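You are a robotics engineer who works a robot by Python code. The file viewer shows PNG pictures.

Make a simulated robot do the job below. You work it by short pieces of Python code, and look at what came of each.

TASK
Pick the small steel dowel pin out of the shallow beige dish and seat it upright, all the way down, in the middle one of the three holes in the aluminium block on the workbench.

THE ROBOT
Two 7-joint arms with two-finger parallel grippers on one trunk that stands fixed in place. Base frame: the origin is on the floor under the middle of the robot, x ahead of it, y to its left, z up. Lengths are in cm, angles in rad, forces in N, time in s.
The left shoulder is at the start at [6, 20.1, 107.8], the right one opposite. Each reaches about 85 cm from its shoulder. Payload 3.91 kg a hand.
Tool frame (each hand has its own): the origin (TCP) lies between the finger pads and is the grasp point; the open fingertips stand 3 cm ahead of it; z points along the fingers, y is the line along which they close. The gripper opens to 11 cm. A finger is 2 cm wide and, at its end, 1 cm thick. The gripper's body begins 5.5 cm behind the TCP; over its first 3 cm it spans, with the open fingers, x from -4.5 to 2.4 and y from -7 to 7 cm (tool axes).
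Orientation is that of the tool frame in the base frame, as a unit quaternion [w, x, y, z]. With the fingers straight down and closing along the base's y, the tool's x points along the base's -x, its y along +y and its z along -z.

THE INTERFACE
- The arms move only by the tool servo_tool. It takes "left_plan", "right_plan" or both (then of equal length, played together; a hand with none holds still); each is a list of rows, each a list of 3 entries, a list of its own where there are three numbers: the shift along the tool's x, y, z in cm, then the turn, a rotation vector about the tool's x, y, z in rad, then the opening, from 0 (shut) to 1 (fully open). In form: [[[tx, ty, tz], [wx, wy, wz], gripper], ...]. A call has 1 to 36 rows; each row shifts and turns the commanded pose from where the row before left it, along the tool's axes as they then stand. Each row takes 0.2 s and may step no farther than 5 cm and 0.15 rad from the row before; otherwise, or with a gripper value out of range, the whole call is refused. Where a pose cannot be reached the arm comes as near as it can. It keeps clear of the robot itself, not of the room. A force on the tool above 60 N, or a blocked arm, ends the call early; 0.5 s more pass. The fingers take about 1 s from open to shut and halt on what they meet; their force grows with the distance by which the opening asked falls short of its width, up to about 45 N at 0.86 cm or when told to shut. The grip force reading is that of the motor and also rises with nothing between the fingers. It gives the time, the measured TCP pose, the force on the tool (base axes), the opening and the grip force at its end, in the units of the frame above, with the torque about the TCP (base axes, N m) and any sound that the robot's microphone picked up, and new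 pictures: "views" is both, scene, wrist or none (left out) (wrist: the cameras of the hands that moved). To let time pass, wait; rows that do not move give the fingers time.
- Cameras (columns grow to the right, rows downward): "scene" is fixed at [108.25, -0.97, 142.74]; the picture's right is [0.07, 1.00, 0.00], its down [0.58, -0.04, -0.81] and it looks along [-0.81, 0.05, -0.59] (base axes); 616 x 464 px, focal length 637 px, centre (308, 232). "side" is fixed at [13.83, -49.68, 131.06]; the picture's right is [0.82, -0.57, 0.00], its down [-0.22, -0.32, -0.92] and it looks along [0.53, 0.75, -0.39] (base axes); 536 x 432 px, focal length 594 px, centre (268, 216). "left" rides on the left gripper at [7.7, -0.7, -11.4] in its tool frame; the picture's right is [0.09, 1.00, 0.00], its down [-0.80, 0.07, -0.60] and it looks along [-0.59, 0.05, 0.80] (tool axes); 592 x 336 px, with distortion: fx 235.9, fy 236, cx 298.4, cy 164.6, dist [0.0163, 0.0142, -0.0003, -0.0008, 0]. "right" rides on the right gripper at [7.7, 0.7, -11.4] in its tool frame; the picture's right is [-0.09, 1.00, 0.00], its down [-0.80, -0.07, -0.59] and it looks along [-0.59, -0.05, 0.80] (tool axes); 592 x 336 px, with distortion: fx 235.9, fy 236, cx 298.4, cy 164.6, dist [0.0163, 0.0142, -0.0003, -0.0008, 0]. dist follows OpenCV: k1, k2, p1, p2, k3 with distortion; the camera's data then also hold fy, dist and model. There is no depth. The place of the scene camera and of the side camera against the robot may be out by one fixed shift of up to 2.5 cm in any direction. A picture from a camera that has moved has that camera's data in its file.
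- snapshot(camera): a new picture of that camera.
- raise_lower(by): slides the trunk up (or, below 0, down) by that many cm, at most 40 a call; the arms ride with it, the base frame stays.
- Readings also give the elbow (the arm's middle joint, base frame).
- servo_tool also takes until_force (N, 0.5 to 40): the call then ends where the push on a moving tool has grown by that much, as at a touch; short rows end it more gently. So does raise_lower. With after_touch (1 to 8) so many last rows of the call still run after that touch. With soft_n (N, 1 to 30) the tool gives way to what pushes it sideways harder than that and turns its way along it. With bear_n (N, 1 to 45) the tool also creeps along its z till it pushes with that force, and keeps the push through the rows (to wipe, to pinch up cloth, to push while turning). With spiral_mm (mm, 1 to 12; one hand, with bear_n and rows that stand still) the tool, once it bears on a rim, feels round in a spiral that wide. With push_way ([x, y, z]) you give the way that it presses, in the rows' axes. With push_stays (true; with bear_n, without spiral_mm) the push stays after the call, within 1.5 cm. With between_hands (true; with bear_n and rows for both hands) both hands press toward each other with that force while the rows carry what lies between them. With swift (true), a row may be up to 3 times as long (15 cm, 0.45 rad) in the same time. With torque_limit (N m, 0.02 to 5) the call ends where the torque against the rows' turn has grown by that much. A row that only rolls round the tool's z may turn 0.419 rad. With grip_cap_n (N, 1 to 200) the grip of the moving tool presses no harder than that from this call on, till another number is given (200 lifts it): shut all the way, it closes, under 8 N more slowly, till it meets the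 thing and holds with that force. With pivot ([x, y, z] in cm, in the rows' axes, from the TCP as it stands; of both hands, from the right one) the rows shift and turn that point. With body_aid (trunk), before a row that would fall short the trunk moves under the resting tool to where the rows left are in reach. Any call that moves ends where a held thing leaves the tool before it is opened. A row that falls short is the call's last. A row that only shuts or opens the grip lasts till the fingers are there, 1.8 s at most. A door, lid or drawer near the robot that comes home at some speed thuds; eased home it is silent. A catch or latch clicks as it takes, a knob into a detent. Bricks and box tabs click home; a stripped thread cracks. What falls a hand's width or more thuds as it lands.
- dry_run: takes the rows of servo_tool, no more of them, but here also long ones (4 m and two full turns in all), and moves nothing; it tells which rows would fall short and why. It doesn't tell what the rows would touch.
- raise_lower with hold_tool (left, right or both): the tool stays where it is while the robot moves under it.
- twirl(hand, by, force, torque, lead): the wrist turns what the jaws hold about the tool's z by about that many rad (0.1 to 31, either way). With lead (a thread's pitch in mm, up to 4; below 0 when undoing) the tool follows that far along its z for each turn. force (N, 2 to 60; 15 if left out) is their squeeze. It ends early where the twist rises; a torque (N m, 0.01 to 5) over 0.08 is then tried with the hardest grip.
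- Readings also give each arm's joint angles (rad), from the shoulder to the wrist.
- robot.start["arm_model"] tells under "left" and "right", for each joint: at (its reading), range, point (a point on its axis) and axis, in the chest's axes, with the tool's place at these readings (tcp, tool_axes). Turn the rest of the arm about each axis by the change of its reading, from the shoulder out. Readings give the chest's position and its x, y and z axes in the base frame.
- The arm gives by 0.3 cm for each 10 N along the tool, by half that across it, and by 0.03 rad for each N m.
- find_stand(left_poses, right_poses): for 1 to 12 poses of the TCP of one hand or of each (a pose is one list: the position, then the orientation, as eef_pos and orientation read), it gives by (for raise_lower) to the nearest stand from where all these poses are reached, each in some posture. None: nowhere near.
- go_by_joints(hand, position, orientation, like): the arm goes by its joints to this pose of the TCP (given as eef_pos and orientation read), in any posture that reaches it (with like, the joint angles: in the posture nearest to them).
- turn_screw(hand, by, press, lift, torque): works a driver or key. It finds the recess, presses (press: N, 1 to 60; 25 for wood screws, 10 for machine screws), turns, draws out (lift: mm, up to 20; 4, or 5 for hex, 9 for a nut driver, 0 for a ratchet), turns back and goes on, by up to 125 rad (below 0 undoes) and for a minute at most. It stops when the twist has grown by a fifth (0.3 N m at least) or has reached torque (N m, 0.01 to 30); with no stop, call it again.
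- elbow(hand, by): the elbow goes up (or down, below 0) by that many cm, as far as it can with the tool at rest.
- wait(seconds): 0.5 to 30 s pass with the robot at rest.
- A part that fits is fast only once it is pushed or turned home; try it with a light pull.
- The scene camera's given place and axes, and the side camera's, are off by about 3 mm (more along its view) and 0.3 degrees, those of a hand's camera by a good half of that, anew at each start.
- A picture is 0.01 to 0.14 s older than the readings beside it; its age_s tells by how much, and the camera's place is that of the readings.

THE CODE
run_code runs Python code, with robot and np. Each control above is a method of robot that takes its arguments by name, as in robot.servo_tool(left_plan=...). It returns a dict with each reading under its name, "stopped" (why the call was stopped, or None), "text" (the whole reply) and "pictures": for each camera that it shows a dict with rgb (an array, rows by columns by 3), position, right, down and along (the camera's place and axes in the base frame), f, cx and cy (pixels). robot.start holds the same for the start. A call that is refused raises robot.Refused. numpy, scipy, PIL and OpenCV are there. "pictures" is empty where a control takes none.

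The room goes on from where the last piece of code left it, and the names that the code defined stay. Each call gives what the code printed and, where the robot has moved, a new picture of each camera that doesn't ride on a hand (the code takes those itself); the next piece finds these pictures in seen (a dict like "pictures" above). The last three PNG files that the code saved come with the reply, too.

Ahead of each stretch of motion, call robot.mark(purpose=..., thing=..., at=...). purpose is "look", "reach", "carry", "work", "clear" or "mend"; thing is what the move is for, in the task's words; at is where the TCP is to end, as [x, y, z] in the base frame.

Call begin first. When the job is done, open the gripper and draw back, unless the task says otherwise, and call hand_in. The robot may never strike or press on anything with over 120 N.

Request:
begin()

```text
The code runs in /workdir/runs/start0.
clock: 0.0
left_eef_pos: [44.5, 20.56, 110.45]
left_orientation: [-0.001, 0.0, 1.0, 0.0]
left_contact_force: [-0.2, -0.6, -0.1]
left_wrist_torque: [0.0, 0.04, 0.02]
left_gripper_width: 11.01
left_grip_force: 0.0
left_joint angles: [-0.237, 0.286, -0.049, 1.623, -0.342, 1.314, 0.29]
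left_elbow: [15.21, 29.22, 139.03]
right_eef_pos: [41.0, -17.24, 114.45]
right_orientation: [-0.002, -0.001, 1.0, 0.0]
right_contact_force: [-0.1, -0.2, 0.0]
right_wrist_torque: [-0.01, -0.01, -0.02]
right_gripper_width: 11.03
right_grip_force: 0.1
right_joint angles: [-0.312, 0.204, 0.023, 1.642, -0.339, 1.422, 0.407]
right_elbow: [12.43, -29.54, 139.52]
trunk travel left (down, up): [-52.2, 6.8]
chest position: [0.14, -0.02, 107.68]
chest axes: [[1.0, 0.0002, -0.0016], [-0.0002, 1.0, 0.0], [0.0016, 0.0, 1.0]]
at 0 s; pictures: scene, side
```

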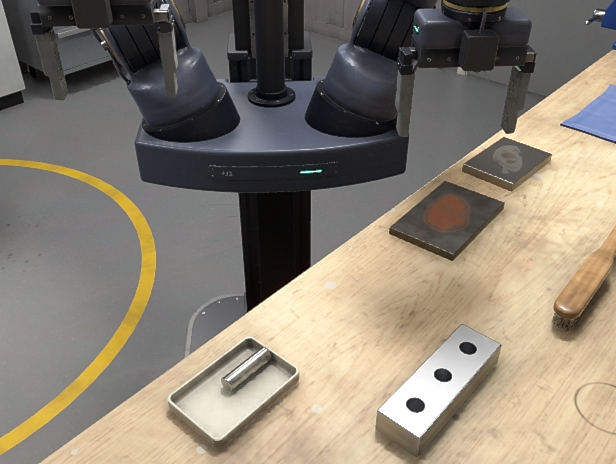

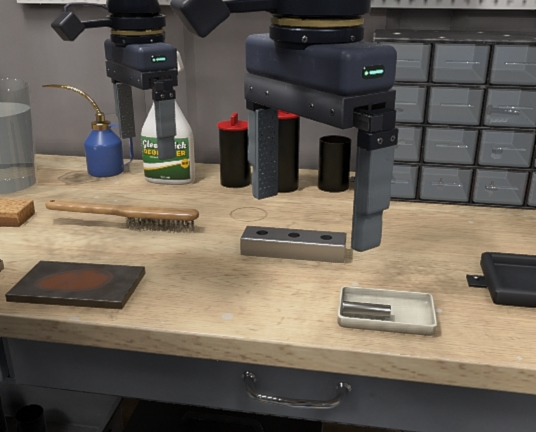

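```python
from PIL import Image
import cv2, json
print(robot.start.keys())
print(robot.start['arm_model'])
P=dict(robot.start['pictures'])
for c in ['left','right']:
    P[c]=robot.snapshot(camera=c)['pictures'][c]
for k,v in P.items():
    print(k,{a:b for a,b in v.items() if a!='rgb'})
def crop(p,box,s,name):
    im=Image.fromarray(np.asarray(p['rgb']).astype(np.uint8)).crop(box)
    im=im.resize((im.width*s,im.height*s),Image.BICUBIC); im.save(name); return im
crop(P['scene'],(150,310,520,464),4,'a.png')
crop(P['side'],(220,200,460,350),6,'b.png')
Image.fromarray(np.vstack([P['left']['rgb'],P['right']['rgb']])).resize((1184,1344),Image.BICUBIC).save('c.png')
```

```text
dict_keys(['stopped', 'text', 'clock', 'left_eef_pos', 'left_orientation', 'left_contact_force', 'left_wrist_torque', 'left_gripper_width', 'left_grip_force', 'left_joint angles', 'left_elbow', 'right_eef_pos', 'right_orientation', 'right_contact_force', 'right_wrist_torque', 'right_gripper_width', 'right_grip_force', 'right_joint angles', 'right_elbow', 'trunk travel left (down, up)', 'chest position', 'chest axes', 'pictures', 'arm_model'])
{'left': {'at': [-0.23667, 0.28693, -0.04922, 1.62263, -0.34139, 1.31476, 0.29007], 'range': [[-2.25147, 2.25147], [-1.46608, 2.05949], [-2.56563, 2.56563], [0.03491, 2.6529], [-2.86234, 2.86234], [-2.00713, 2.00713], [-3.00197, 3.00197]], 'point': [[5.85, 14.62, -15.09], [5.83, 20.14, 0.03], [8.61, 22.84, 9.4], [15.08, 29.14, 31.27], [24.35, 26.38, 28.76], [44.03, 20.52, 23.43], [44.04, 20.52, 16.43]], 'axis': [[-0.0015, 0.3429, 0.9394], [0.2349, 0.9132, -0.3329], [-0.2737, -0.2665, -0.9242], [0.1887, 0.9273, -0.3233], [-0.9276, 0.2764, 0.2512], [0.2857, 0.9583, 0.0007], [-0.0021, -0.0001, 1.0]], 'slides': [False, False, False, False, False, False, False], 'tcp':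 [44.07, 20.52, 2.93], 'tool_axes': [[-1.0, -0.0003, -0.0021], [-0.0003, 1.0, 0.0001], [0.0021, 0.0001, -1.0]]}, 'right': {'at': [-0.31276, 0.20368, 0.02199, 1.64288, -0.33807, 1.42262, 0.40614], 'range': [[-2.25147, 2.25147], [-1.46608, 2.05949], [-2.56563, 2.56563], [0.03491, 2.6529], [-2.86234, 2.86234], [-2.00713, 2.00713], [-3.00197, 3.00197]], 'point': [[5.85, -14.63, -15.09], [5.83, -20.15, 0.03], [7.77, -22.96, 9.58], [12.29, -29.52, 31.86], [21.36, -25.62, 30.4], [40.64, -17.32, 27.31], [40.66, -17.32, 20.31]], 'axis': [[0.0015, 0.3429, -0.9394], [-0.3082, 0.8938, 0.3258], [0.191, -0.2774, 0.9416], [-0.3286, 0.8858, 0.3276], [0.9088, 0.391, -0.1458], [-0.3953, 0.9186, -0.0005], [0.002, 0.0003, -1.0]], 'slides': [False, False, False, False, False, False, False], 'tcp': [40.68, -17.32, 6.81], 'tool_axes': [[-1.0, -0.0002, -0.002], [-0.0002, 1.0, 0.0003], [0.002, 0.0003, -1.0]]}}
scene {'position': array([108.25,  -0.97, 142.74]), 'right': array([0.066 , 0.9978, 0.    ]), 'down': array([ 0.5847, -0.0387, -0.8103]), 'along': array([-0.8086,  0.0535, -0.5859]), 'f': 637.4, 'cx': 308.0, 'cy': 232.0, 'age_s': 0.023}
right {'position': array([ 33.39, -16.51, 125.76]), 'right': array([ 0.0883,  0.9961, -0.0014]), 'down': array([ 0.8015, -0.0701,  0.5939]), 'along': array([ 0.5915, -0.0535, -0.8046]), 'f': 235.9, 'cx': 298.4, 'cy': 164.6, 'fy': 236.0, 'dist': array([ 0.0163,  0.0142, -0.0003, -0.0008,  0.    ]), 'model': 'radial', 'age_s': 0.023}
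left {'position': array([ 36.72,  19.85, 122.09]), 'right': array([-8.690e-02,  9.962e-01, -3.000e-04]), 'down': array([0.8018, 0.0701, 0.5935]), 'along': array([ 0.5913,  0.0514, -0.8049]), 'f': 235.9, 'cx': 298.4, 'cy': 164.6, 'fy': 236.0, 'dist': array([ 0.0163,  0.0142, -0.0003, -0.0008,  0.    ]), 'model': 'radial', 'age_s': 0.028}
side {'position': array([ 13.83, -49.68, 131.06]), 'right': array([ 0.8184, -0.5747,  0.    ]), 'down': array([-0.2229, -0.3173, -0.9218]), 'along': array([ 0.5297,  0.7543, -0.3878]), 'f': 593.5, 'cx': 268.0, 'cy': 216.0, 'age_s': 0.023}
at 0 s; pictures: a.png, b.png, c.png
```

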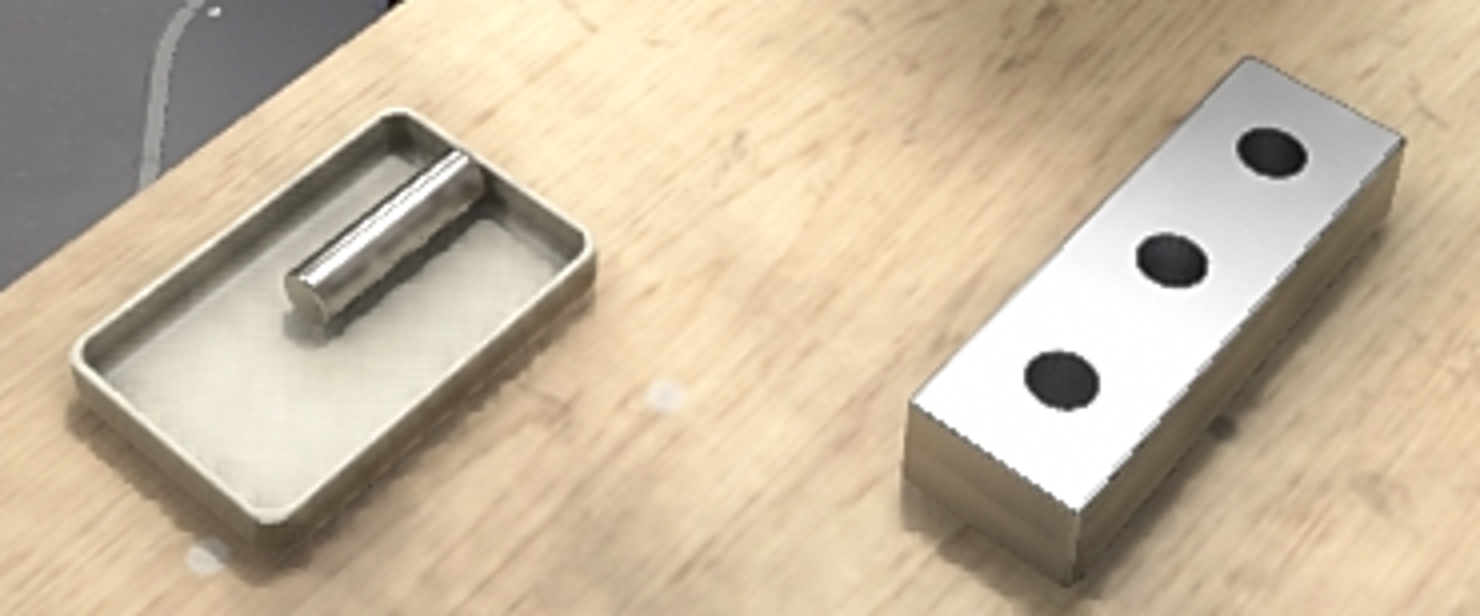

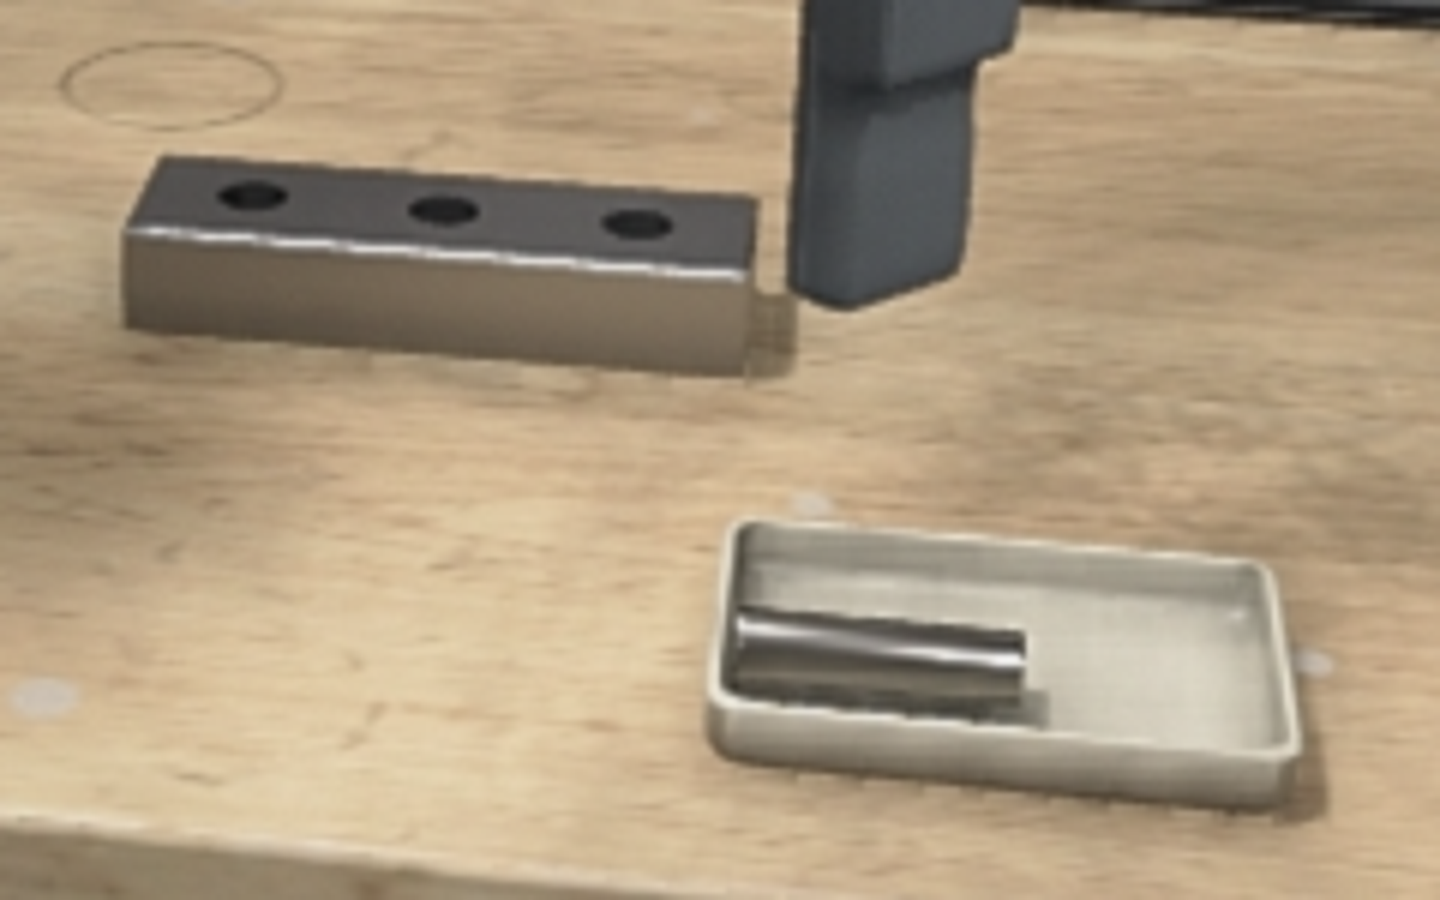

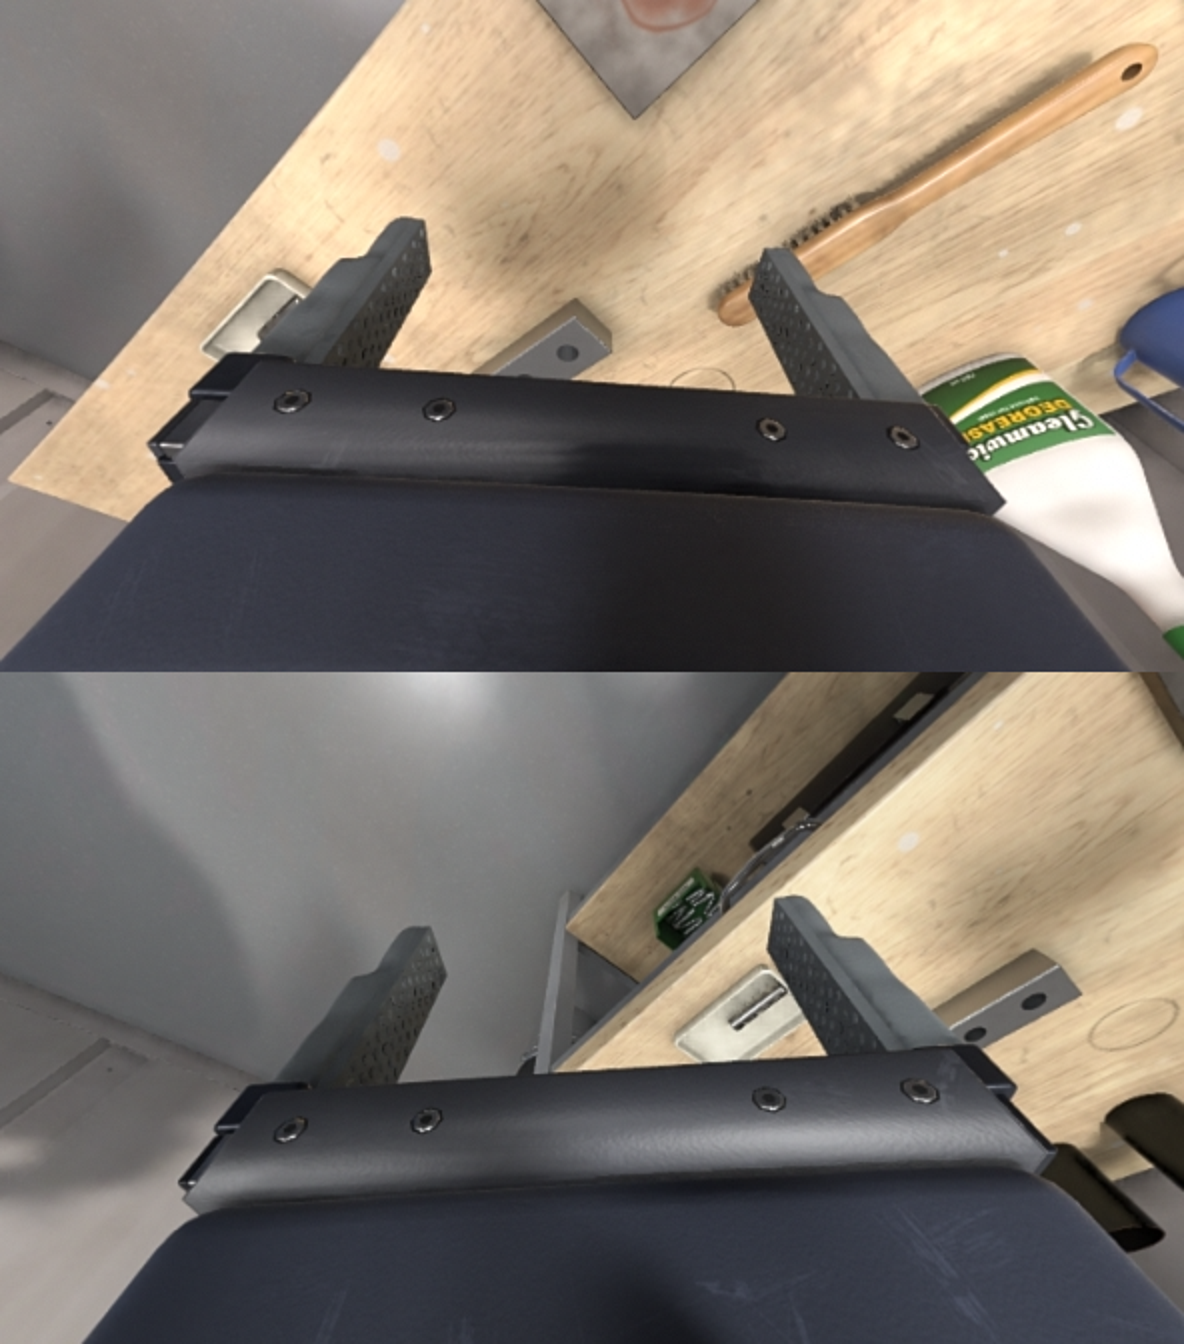

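```python
crop(P['right'],(320,70,592,210),5,'a.png')
crop(P['left'],(90,55,380,200),5,'b.png')
crop(P['scene'],(290,110,616,360),4,'c.png')
```

```text
at 0 s; pictures: a.png, b.png, c.png
```

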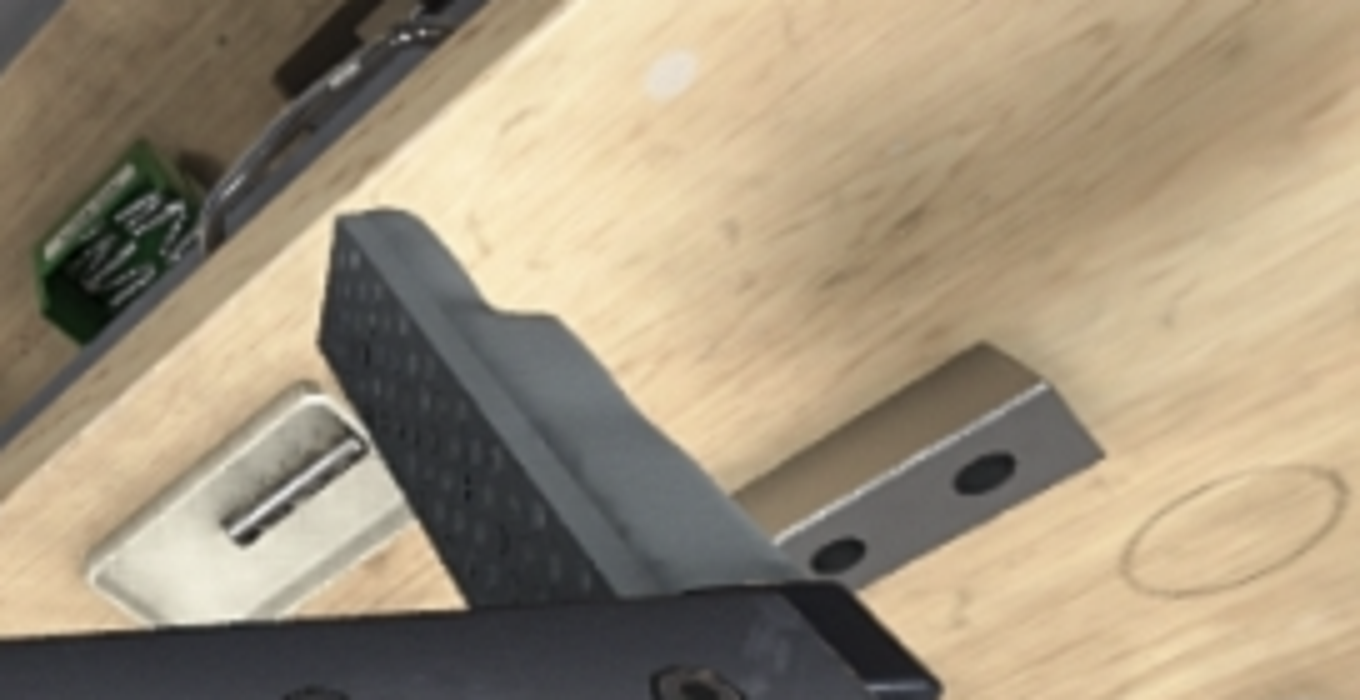

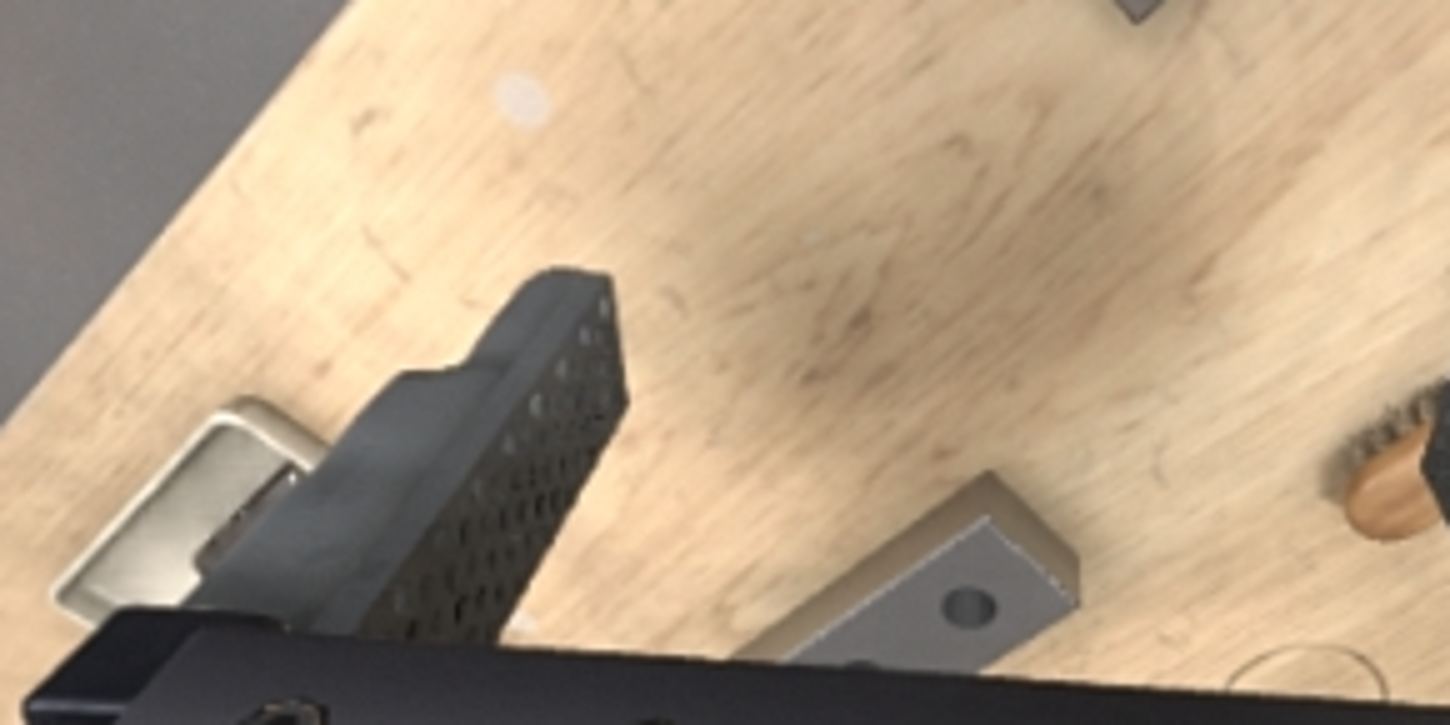

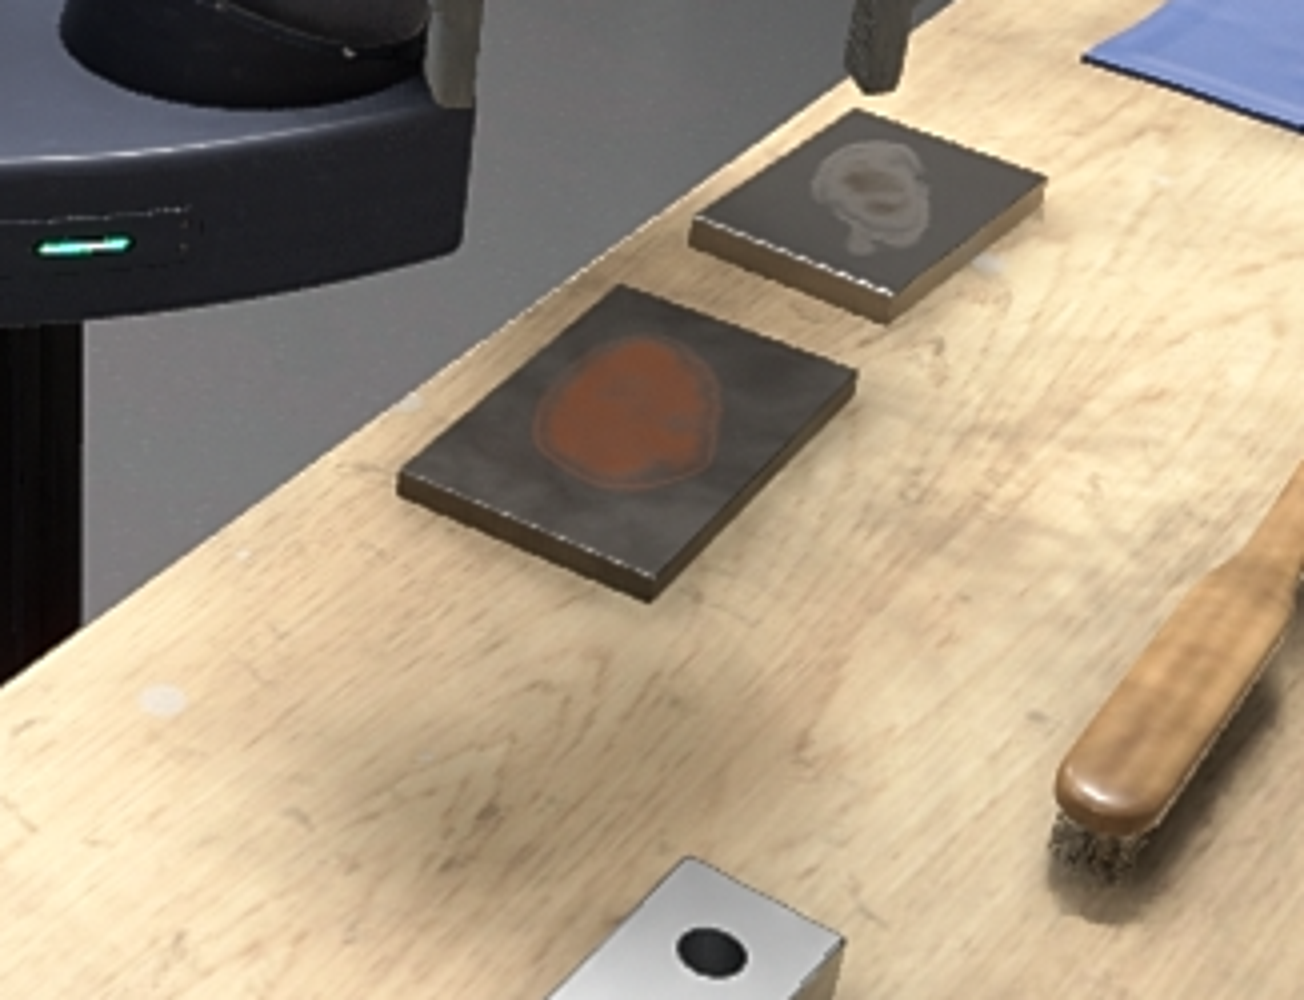

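```python
from scipy.optimize import least_squares
from scipy.spatial.transform import Rotation as Rot
def camR(p): 
    R=np.array([p['right'],p['down'],p['along']],float); u,s,vt=np.linalg.svd(R); return u@vt
def proj(p,X,dp=np.zeros(3),dr=np.zeros(3)):
    X=np.atleast_2d(X); R=Rot.from_rotvec(dr).as_matrix()@camR(p)
    c=(X-np.array(p['position'])-dp)@R.T; x=c[:,0]/c[:,2]; y=c[:,1]/c[:,2]
    if 'dist' in p:
        k1,k2,p1,p2,k3=p['dist']; r2=x*x+y*y; g=1+k1*r2+k2*r2**2+k3*r2**3
        x,y=x*g+2*p1*x*y+p2*(r2+2*x*x), y*g+p1*(r2+2*y*y)+2*p2*x*y
    return np.c_[p['f']*x+p['cx'],p.get('fy',p['f'])*y+p['cy']]
def ray(p,uv,dr=np.zeros(3)):
    K=np.array([[p['f'],0,p['cx']],[0,p.get('fy',p['f']),p['cy']],[0,0,1]])
    n=cv2.undistortPoints(np.array(uv,float).reshape(1,1,2),K,np.array(p.get('dist',np.zeros(5)),float)).ravel()
    d=(Rot.from_rotvec(dr).as_matrix()@camR(p)).T@np.array([n[0],n[1],1]); return d/np.linalg.norm(d)
sc=lambda x,y:(x/4+150,y/4+310); sc2=lambda x,y:(x/4+290,y/4+110); sd=lambda x,y:(x/6+220,y/6+200)
rr=lambda x,y:(x/5+320,y/5+70); ll=lambda x,y:(x/5+90,y/5+55)
obs={'H1':dict(scene=sc(1272,153),side=sd(253,195),right=rr(985,473),left=ll(969,608)),
'H2':dict(scene=sc(1172,260),side=sd(443,210),right=rr(838,554)),
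'H3':dict(scene=sc(1062,380),side=sd(637,224)),
'A':dict(scene=sc(1249,56),side=sd(127,232),right=rr(1047,383),left=ll(988,516)),
'B':dict(scene=sc(1405,139),side=sd(162,156),right=rr(1104,456),left=ll(1078,604)),
'C':dict(scene=sc(1078,513),side=sd(757,198)),
'D':dict(scene=sc(911,402),side=sd(750,275)),
'Ab':dict(side=sd(125,326),right=rr(984,341),left=ll(988,469)),
'Db':dict(scene=sc(903,474),side=sd(748,375)),
'S':dict(scene=sc2(162,701),side=sd(43,697),right=rr(671,74),left=ll(523,99)),
'S2':dict(scene=sc(665,397),side=sd(811,502)),
'S3':dict(scene=sc(205,558),side=sd(1315,663)),
'PL':dict(scene=sc2(657,578),left=ll(1137,22),side=(145.5,266.5)),
'pinN':dict(scene=sc(307,296),side=sd(1024,668),right=rr(233,533)),
'pinF':dict(scene=sc(466,174),side=sd(735,648),right=rr(358,443)),
'd1':dict(scene=sc(397,111),side=sd(714,697),right=rr(303,396),left=ll(227,415)),
'd2':dict(scene=sc(591,244),side=sd(737,524)),
'd3':dict(scene=sc(267,520),side=sd(1266,564)),
'd4':dict(scene=sc(76,358),side=sd(1295,752),right=rr(90,573),left=ll(55,594)),
}
names=list(obs); cams=['scene','side','left','right']
def unpack(x):
    sh=x[:3]; C={c:(x[3+6*i:6+6*i]+(sh if i<2 else 0),x[6+6*i:9+6*i]) for i,c in enumerate(cams)}
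    return C,dict(zip(names,x[27:].reshape(-1,3)))
def res(x,sig=0.3):
    C,X=unpack(x); r=[x[:3]/1.5]
    for i,c in enumerate(cams):
        r+= [x[3+6*i:6+6*i]/(sig if i<2 else 0.15), x[6+6*i:9+6*i]/(0.005 if i<2 else 0.003)]
    for n in names:
        for c,uv in obs[n].items(): r.append((proj(P[c],X[n],*C[c])[0]-uv)/(0.5 if n[0] not in 'pd' else 1.0))
    return np.concatenate(r)
for sig in (1.5,0.3):
    s=least_squares(res,np.r_[np.zeros(27),np.tile([58,5,90],len(names))],args=(sig,))
    C,X=unpack(s.x); print(sig,s.cost)
    for c in cams: print(c,np.round(C[c][0],2),np.round(C[c][1],4))
    for n in names: print(n,np.round(X[n],2),[np.round(proj(P[c],X[n],*C[c])[0]-uv,1).tolist() for c,uv in obs[n].items()])
```

```text
1.5 11.399305152661256
scene [-0.22  0.66 -1.71] [0.002  0.0017 0.0006]
side [ 0.83  0.35 -1.57] [ 0.0002  0.0005 -0.0008]
left [0.05 0.01 0.02] [0.0002 0.0001 0.0007]
right [-0.05 -0.01 -0.01] [-0.0007  0.0003 -0.0007]
H1 [61.92 19.6  91.52] [[0.1, -0.2], [0.1, 0.2], [-0.1, 0.2], [0.0, -0.2]]
H2 [65.38 16.09 91.5 ] [[0.1, -0.1], [-0.0, 0.1], [-0.1, 0.1]]
H3 [68.9  12.57 91.49] [[0.1, -0.1], [0.2, 0.1]]
A [58.23 19.96 91.4 ] [[0.1, 0.2], [-0.3, -0.3], [-0.1, -0.1], [-0.2, -0.1]]
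B [61.56 23.28 91.39] [[-0.2, -0.0], [0.3, 0.1], [0.2, 0.0], [0.3, -0.0]]
C [72.6  12.19 91.41] [[0.0, -0.0], [0.1, 0.0]]
D [69.31  8.83 91.46] [[-0.1, 0.1], [-0.1, -0.1]]
Ab [58.15 19.9  88.75] [[0.2, -0.0], [0.1, 0.0], [0.0, -0.1]]
Db [69.33  8.79 88.74] [[-0.2, 0.2], [-0.4, -0.3]]
S [47.45  6.45 88.55] [[0.3, -0.0], [0.1, 0.0], [-0.1, -0.1], [-0.2, 0.0]]
S2 [66.44  3.21 88.55] [[0.3, -0.2], [0.4, 0.2]]
S3 [70.48 -8.12 88.56] [[-0.1, 0.1], [-0.2, -0.1]]
PL [43.74 22.92 89.7 ] [[-0.3, 0.1], [0.1, 0.3], [-0.4, 0.0]]
pinN [63.73 -5.9  89.81] [[-0.4, 0.4], [-0.6, -0.6], [-0.3, -0.3]]
pinF [59.62 -1.71 89.69] [[0.2, 0.2], [0.3, -1.0], [-0.6, -1.4]]
d1 [57.44 -3.61 90.05] [[-0.2, -0.1], [0.9, 0.5], [1.9, -0.1], [-0.3, -0.3]]
d2 [62.56  1.55 90.02] [[0.2, -0.2], [0.3, 0.2]]
d3 [70.65 -6.48 90.14] [[0.2, -0.1], [0.2, 0.1]]
d4 [ 65.44 -11.55  89.98] [[-0.2, -0.1], [-0.8, 0.4], [-0.6, 0.7], [0.3, 0.6]]
0.3 12.894931102075025
scene [ 0.16  0.54 -1.65] [0.0015 0.0004 0.0006]
side [ 0.5   0.2  -1.53] [ 0.0001 -0.0024 -0.0004]
left [0.06 0.06 0.02] [ 0.0005 -0.0004  0.0002]
right [-0.06 -0.06 -0.01] [-0.0007  0.001  -0.0011]
H1 [62.06 19.66 91.37] [[0.1, -0.2], [0.1, 0.2], [-0.1, 0.3], [0.0, -0.2]]
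H2 [65.53 16.13 91.35] [[0.1, -0.1], [-0.1, 0.1], [-0.1, 0.2]]
H3 [69.08 12.59 91.35] [[0.1, -0.1], [0.2, 0.2]]
A [58.35 20.03 91.25] [[0.0, 0.2], [-0.3, -0.3], [-0.1, -0.1], [-0.2, -0.1]]
B [61.7  23.36 91.24] [[-0.2, 0.0], [0.2, 0.1], [0.2, 0.0], [0.3, -0.0]]
C [72.8  12.2  91.27] [[0.0, -0.0], [0.1, 0.0]]
D [69.48  8.83 91.32] [[-0.1, 0.1], [-0.1, -0.1]]
Ab [58.28 19.97 88.58] [[0.1, -0.0], [0.1, 0.0], [0.0, -0.1]]
Db [69.51  8.79 88.58] [[-0.2, 0.2], [-0.4, -0.3]]
S [47.5   6.46 88.38] [[0.3, -0.1], [0.2, -0.0], [-0.1, -0.2], [-0.2, -0.0]]
S2 [66.6   3.19 88.39] [[0.3, -0.2], [0.4, 0.3]]
S3 [70.65 -8.2  88.4 ] [[-0.1, 0.1], [-0.2, -0.1]]
PL [43.79 23.01 89.54] [[-0.4, 0.1], [0.2, 0.3], [-0.4, -0.0]]
pinN [63.86 -5.96 89.64] [[-0.4, 0.4], [-0.6, -0.6], [-0.4, -0.3]]
pinF [59.73 -1.74 89.53] [[0.2, 0.2], [0.4, -1.0], [-0.7, -1.4]]
d1 [57.53 -3.65 89.89] [[-0.1, -0.1], [1.0, 0.5], [1.8, -0.2], [-0.3, -0.3]]
d2 [62.69  1.52 89.86] [[0.3, -0.2], [0.4, 0.3]]
d3 [70.82 -6.55 89.98] [[0.2, -0.1], [0.3, 0.1]]
d4 [ 65.58 -11.64  89.82] [[-0.2, -0.1], [-0.8, 0.4], [-0.7, 0.7], [0.2, 0.6]]
at 0 s; pictures: none, as the robot has not moved
```

```python
def avgshot(c,n=6):
    ps=[robot.snapshot(camera=c)['pictures'][c] for _ in range(n)]
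    p=dict(ps[-1]); p['rgb']=np.mean([q['rgb'] for q in ps],0).round().astype(np.uint8); return p
P0={c:avgshot(c) for c in cams}
crop(P0['scene'],(210,330,305,400),14,'a.png')
crop(P0['side'],(330,280,410,335),16,'b.png')
crop(P0['side'],(230,0,410,260),5,'c.png')
up=np.array([0,0,1.]); 
def quat(R): q=Rot.from_matrix(R).as_quat(); return [q[3],q[0],q[1],q[2]]
def mat(q): return Rot.from_quat([q[1],q[2],q[3],q[0]]).as_matrix()
def Rgrasp(t,a):
    z=np.sin(a)*t-np.cos(a)*up; x=-np.cos(a)*t-np.sin(a)*up; return np.c_[x,np.cross(z,x),z]
def Rins(h,a):
    z=np.cos(a)*h-np.sin(a)*up; x=np.cos(a)*up+np.sin(a)*h; return np.c_[x,np.cross(z,x),z]
t=X['pinN']-X['pinF']; t[2]=0; print(np.linalg.norm(t)); t/=np.linalg.norm(t); print(t)
a=np.radians(30)
Rg=Rgrasp(t,a); corner=X['pinF']+1.0*t; corner[2]=88.95
pg=corner-Rg@np.array([1,0,3.]); print(pg)
def rows_from(p0,R0,poses):
    rows=[]
    for p,R,g in poses:
        rows.append([(R0.T@(p-p0)).tolist(),Rot.from_matrix(R0.T@R).as_rotvec().tolist(),float(g)]); p0,R0=p,R
    return rows
p0=np.array(robot.start['left_eef_pos']); R0=mat(robot.start['left_orientation'])
for az in (20,45,60,75):
    h=np.array([np.cos(np.radians(az)),np.sin(np.radians(az)),0]); Ri=Rins(h,a)
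    pi_=X['H2']+up*2-Ri@np.array([0.3,0,2.6])
    r=robot.dry_run(left_plan=rows_from(p0,R0,[(pg+8*up,Rg,.3),(pg,Rg,.3),(pg+8*up,Rg,.3),(pi_+6*up,Ri,.3),(pi_,Ri,.3)]))
    print(az,r)
```

```text
5.897871845332647
[ 0.69936042 -0.7147692   0.        ]
[59.98937379 -2.00167691 92.04807621]
20 {'stopped': None, 'text': 'every row is in reach', 'every row is in reach': '', 'pictures': {}}
45 {'stopped': None, 'text': 'every row is in reach', 'every row is in reach': '', 'pictures': {}}
60 {'stopped': None, 'text': 'every row is in reach', 'every row is in reach': '', 'pictures': {}}
75 {'stopped': None, 'text': 'every row is in reach', 'every row is in reach': '', 'pictures': {}}
at 0 s; pictures: scene, side, a.png, b.png, c.png
```

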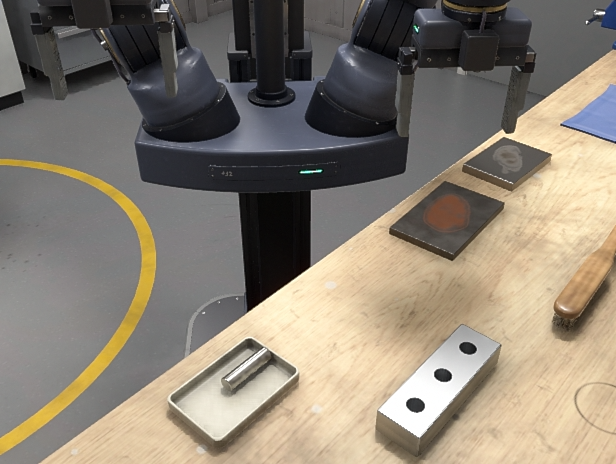

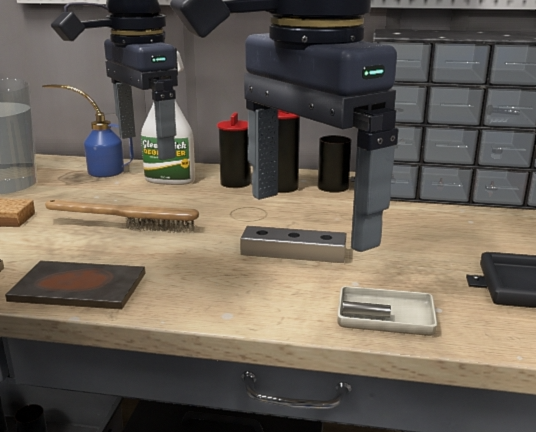

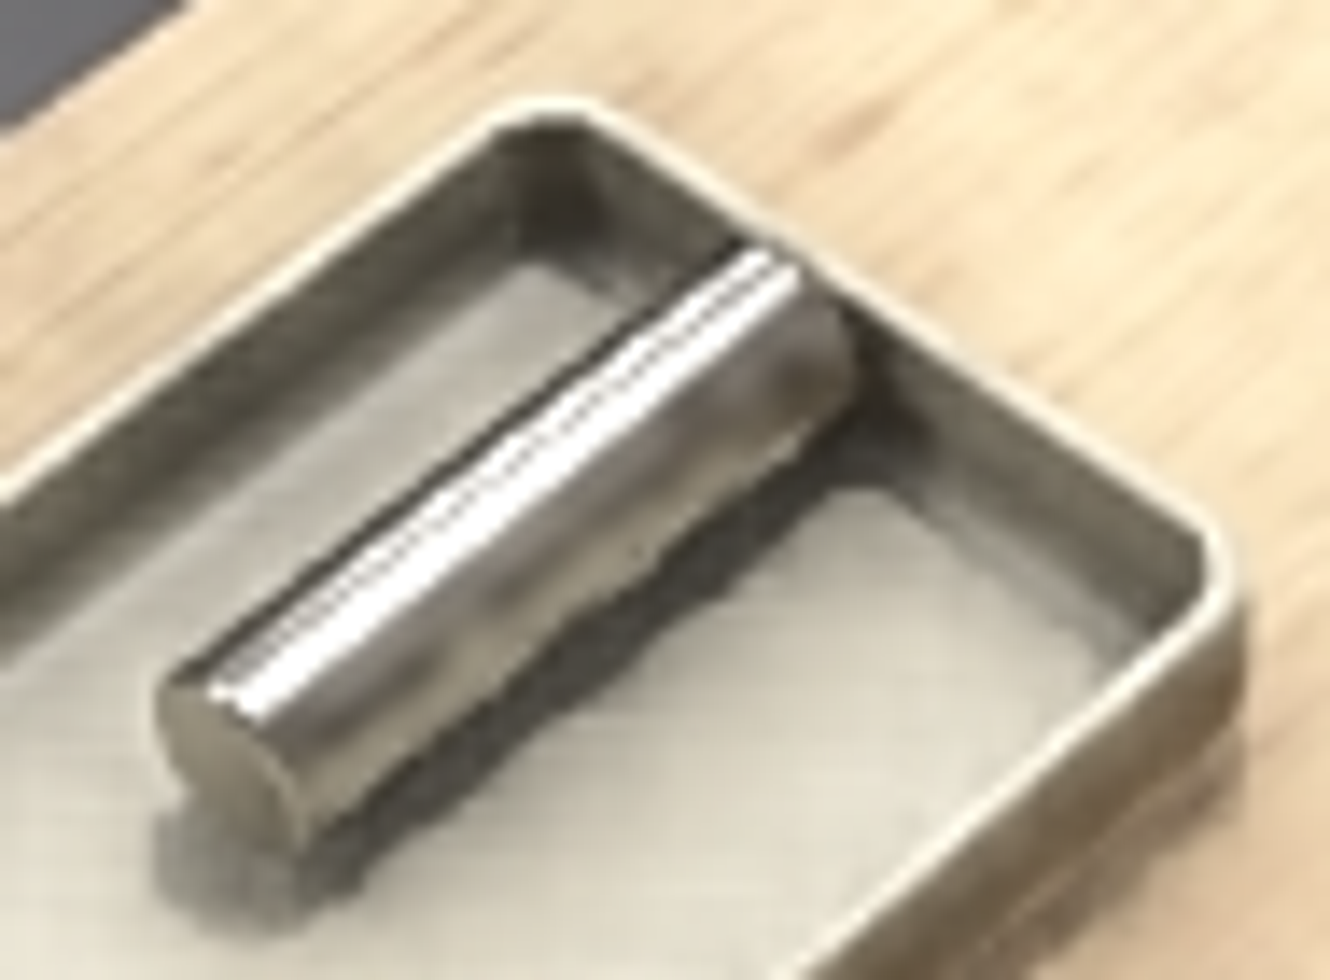

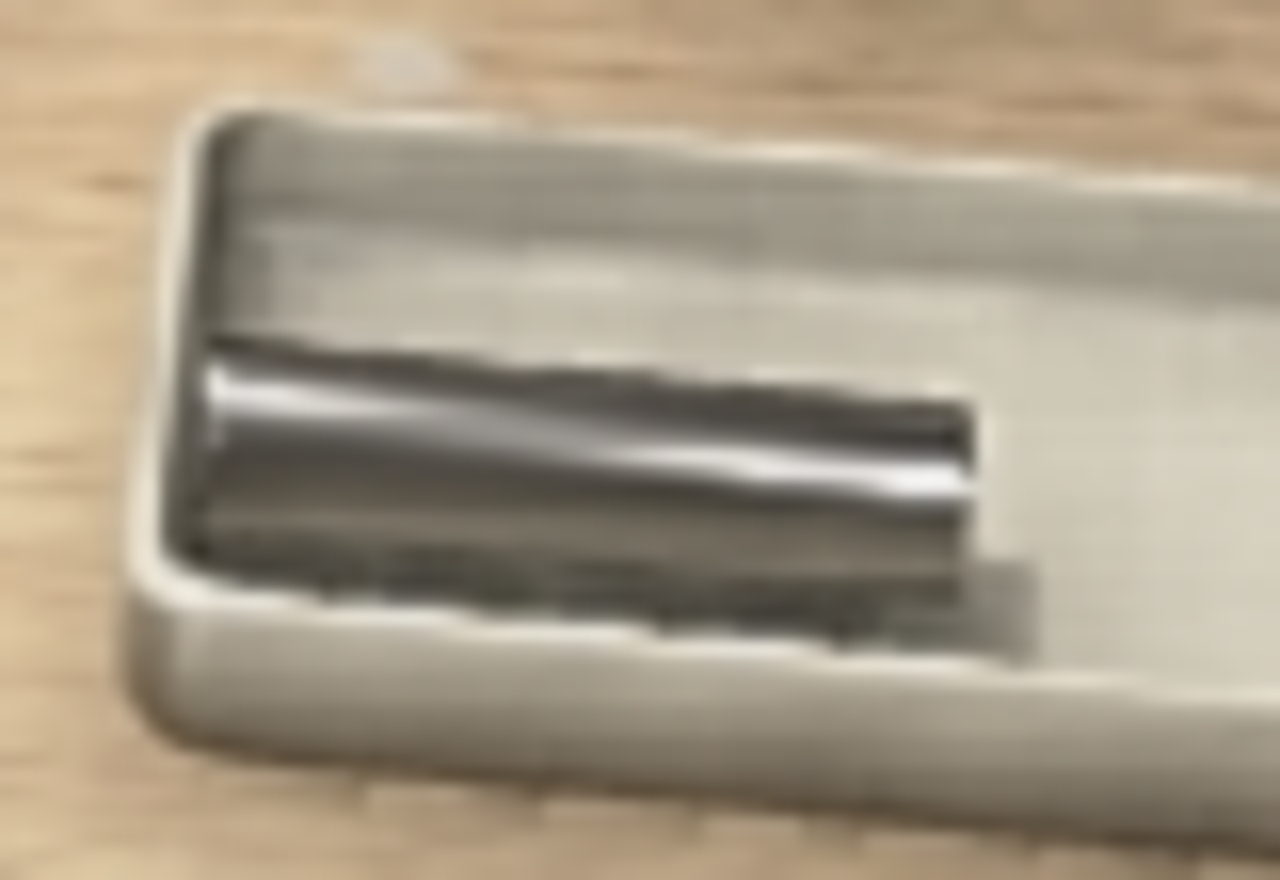

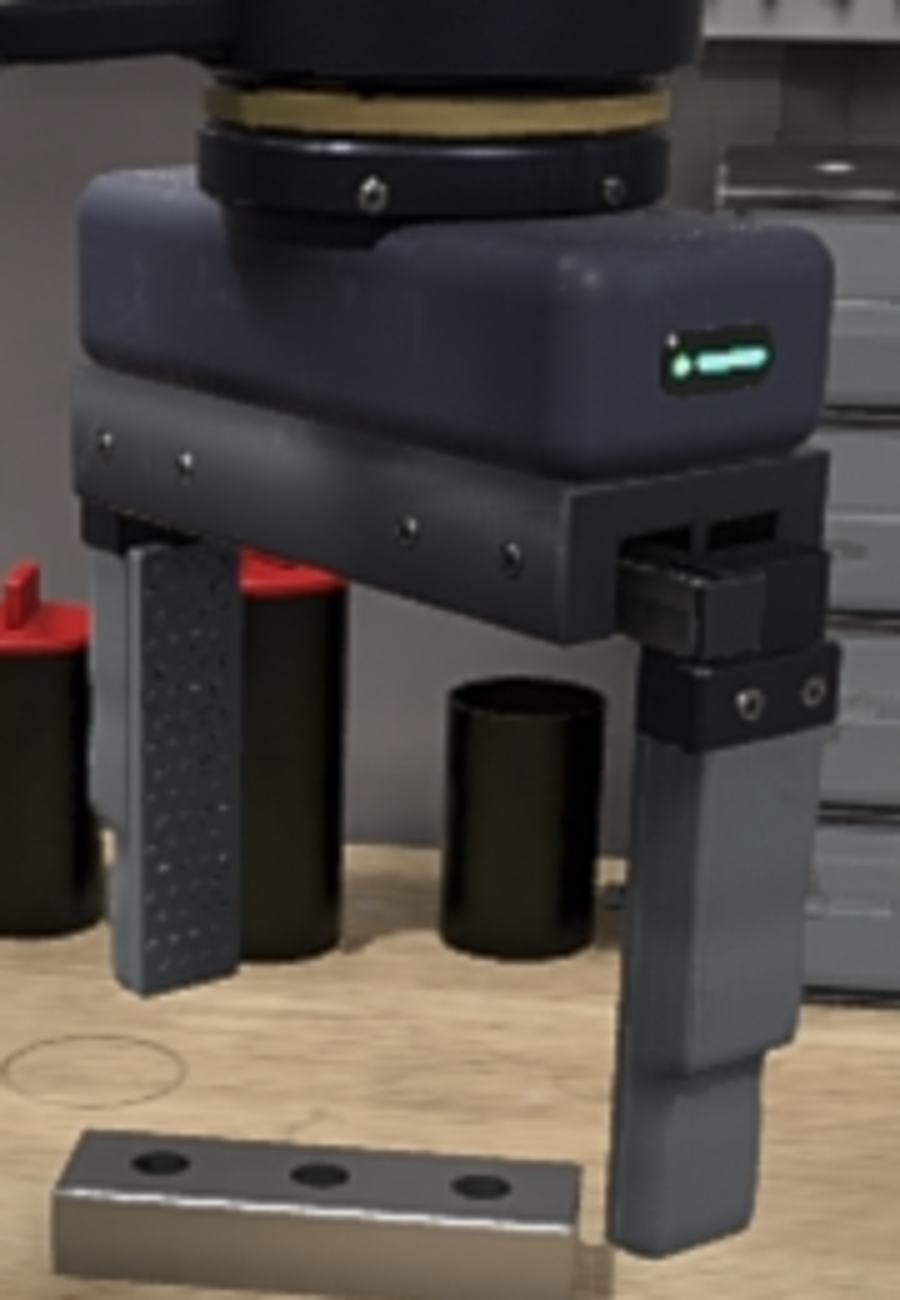

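```python
def pose(r): return np.array(r['left_eef_pos'],float),mat(r['left_orientation'])
def ease(n):
    s=np.arange(1,n+1)/n; return 0.5*s+0.5*(3*s*s-2*s**3)
def slerp(R0,R1,s): return R0@Rot.from_rotvec(s*Rot.from_matrix(R0.T@R1).as_rotvec()).as_matrix()
pre=pg+4.0*up
ctrl=0.2*p0+0.8*pre+3*up
poses=[((1-s)**2*p0+2*s*(1-s)*ctrl+s*s*pre,slerp(R0,Rg,s),1+(0.29-1)*s) for s in ease(13)]
rows=rows_from(p0,R0,poses); print(max(np.linalg.norm(r[0]) for r in rows),max(np.linalg.norm(r[1]) for r in rows))
robot.mark(purpose='reach',thing='steel dowel pin',at=pg.tolist())
r1=robot.servo_tool(left_plan=rows); print(r1['text'])
P1={c:avgshot(c) for c in cams}
crop(P1['left'],(0,0,592,336),2,'a.png')
crop(P1['right'],(296,0,592,220),4,'b.png')
crop(P1['left'],(220,40,400,190),7,'c.png')
print(pre,quat(Rg))
```

```text
3.342761787792263 0.0908844833974047
clock: 3.6
left_eef_pos: [59.84, -2.19, 96.2]
left_orientation: [0.239, 0.371, 0.891, -0.101]
left_contact_force: [0.9, -0.8, 0.6]
left_wrist_torque: [0.0, -0.02, 0.03]
left_gripper_width: 3.2
left_grip_force: 0.0
left_joint angles: [-0.208, 0.887, 0.206, 1.426, -0.468, 0.525, -0.175]
left_elbow: [31.74, 22.62, 129.81]
right_eef_pos: [41.01, -17.27, 114.48]
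right_orientation: [-0.002, -0.001, 1.0, 0.0]
right_contact_force: [0.2, -0.1, 0.4]
right_wrist_torque: [-0.02, 0.0, -0.01]
right_gripper_width: 11.03
right_grip_force: 0.1
right_joint angles: [-0.314, 0.202, 0.023, 1.642, -0.337, 1.424, 0.407]
right_elbow: [12.43, -29.54, 139.52]
left joints allow a turn about the tool's z of: [3.142, -4.189]
trunk travel left (down, up): [-52.2, 6.8]
chest position: [0.2, 0.0, 107.7]
chest axes: [[1.0, 0.0, -0.002], [0.0, 1.0, 0.0004], [0.002, -0.0004, 1.0]]
[59.98937379 -2.00167691 96.04807621] [np.float64(0.23857447786242883), np.float64(0.3745000319362689), np.float64(0.8903720727718007), np.float64(-0.10034698112275289)]
at 4 s; pictures: scene, side, a.png, b.png, c.png
```

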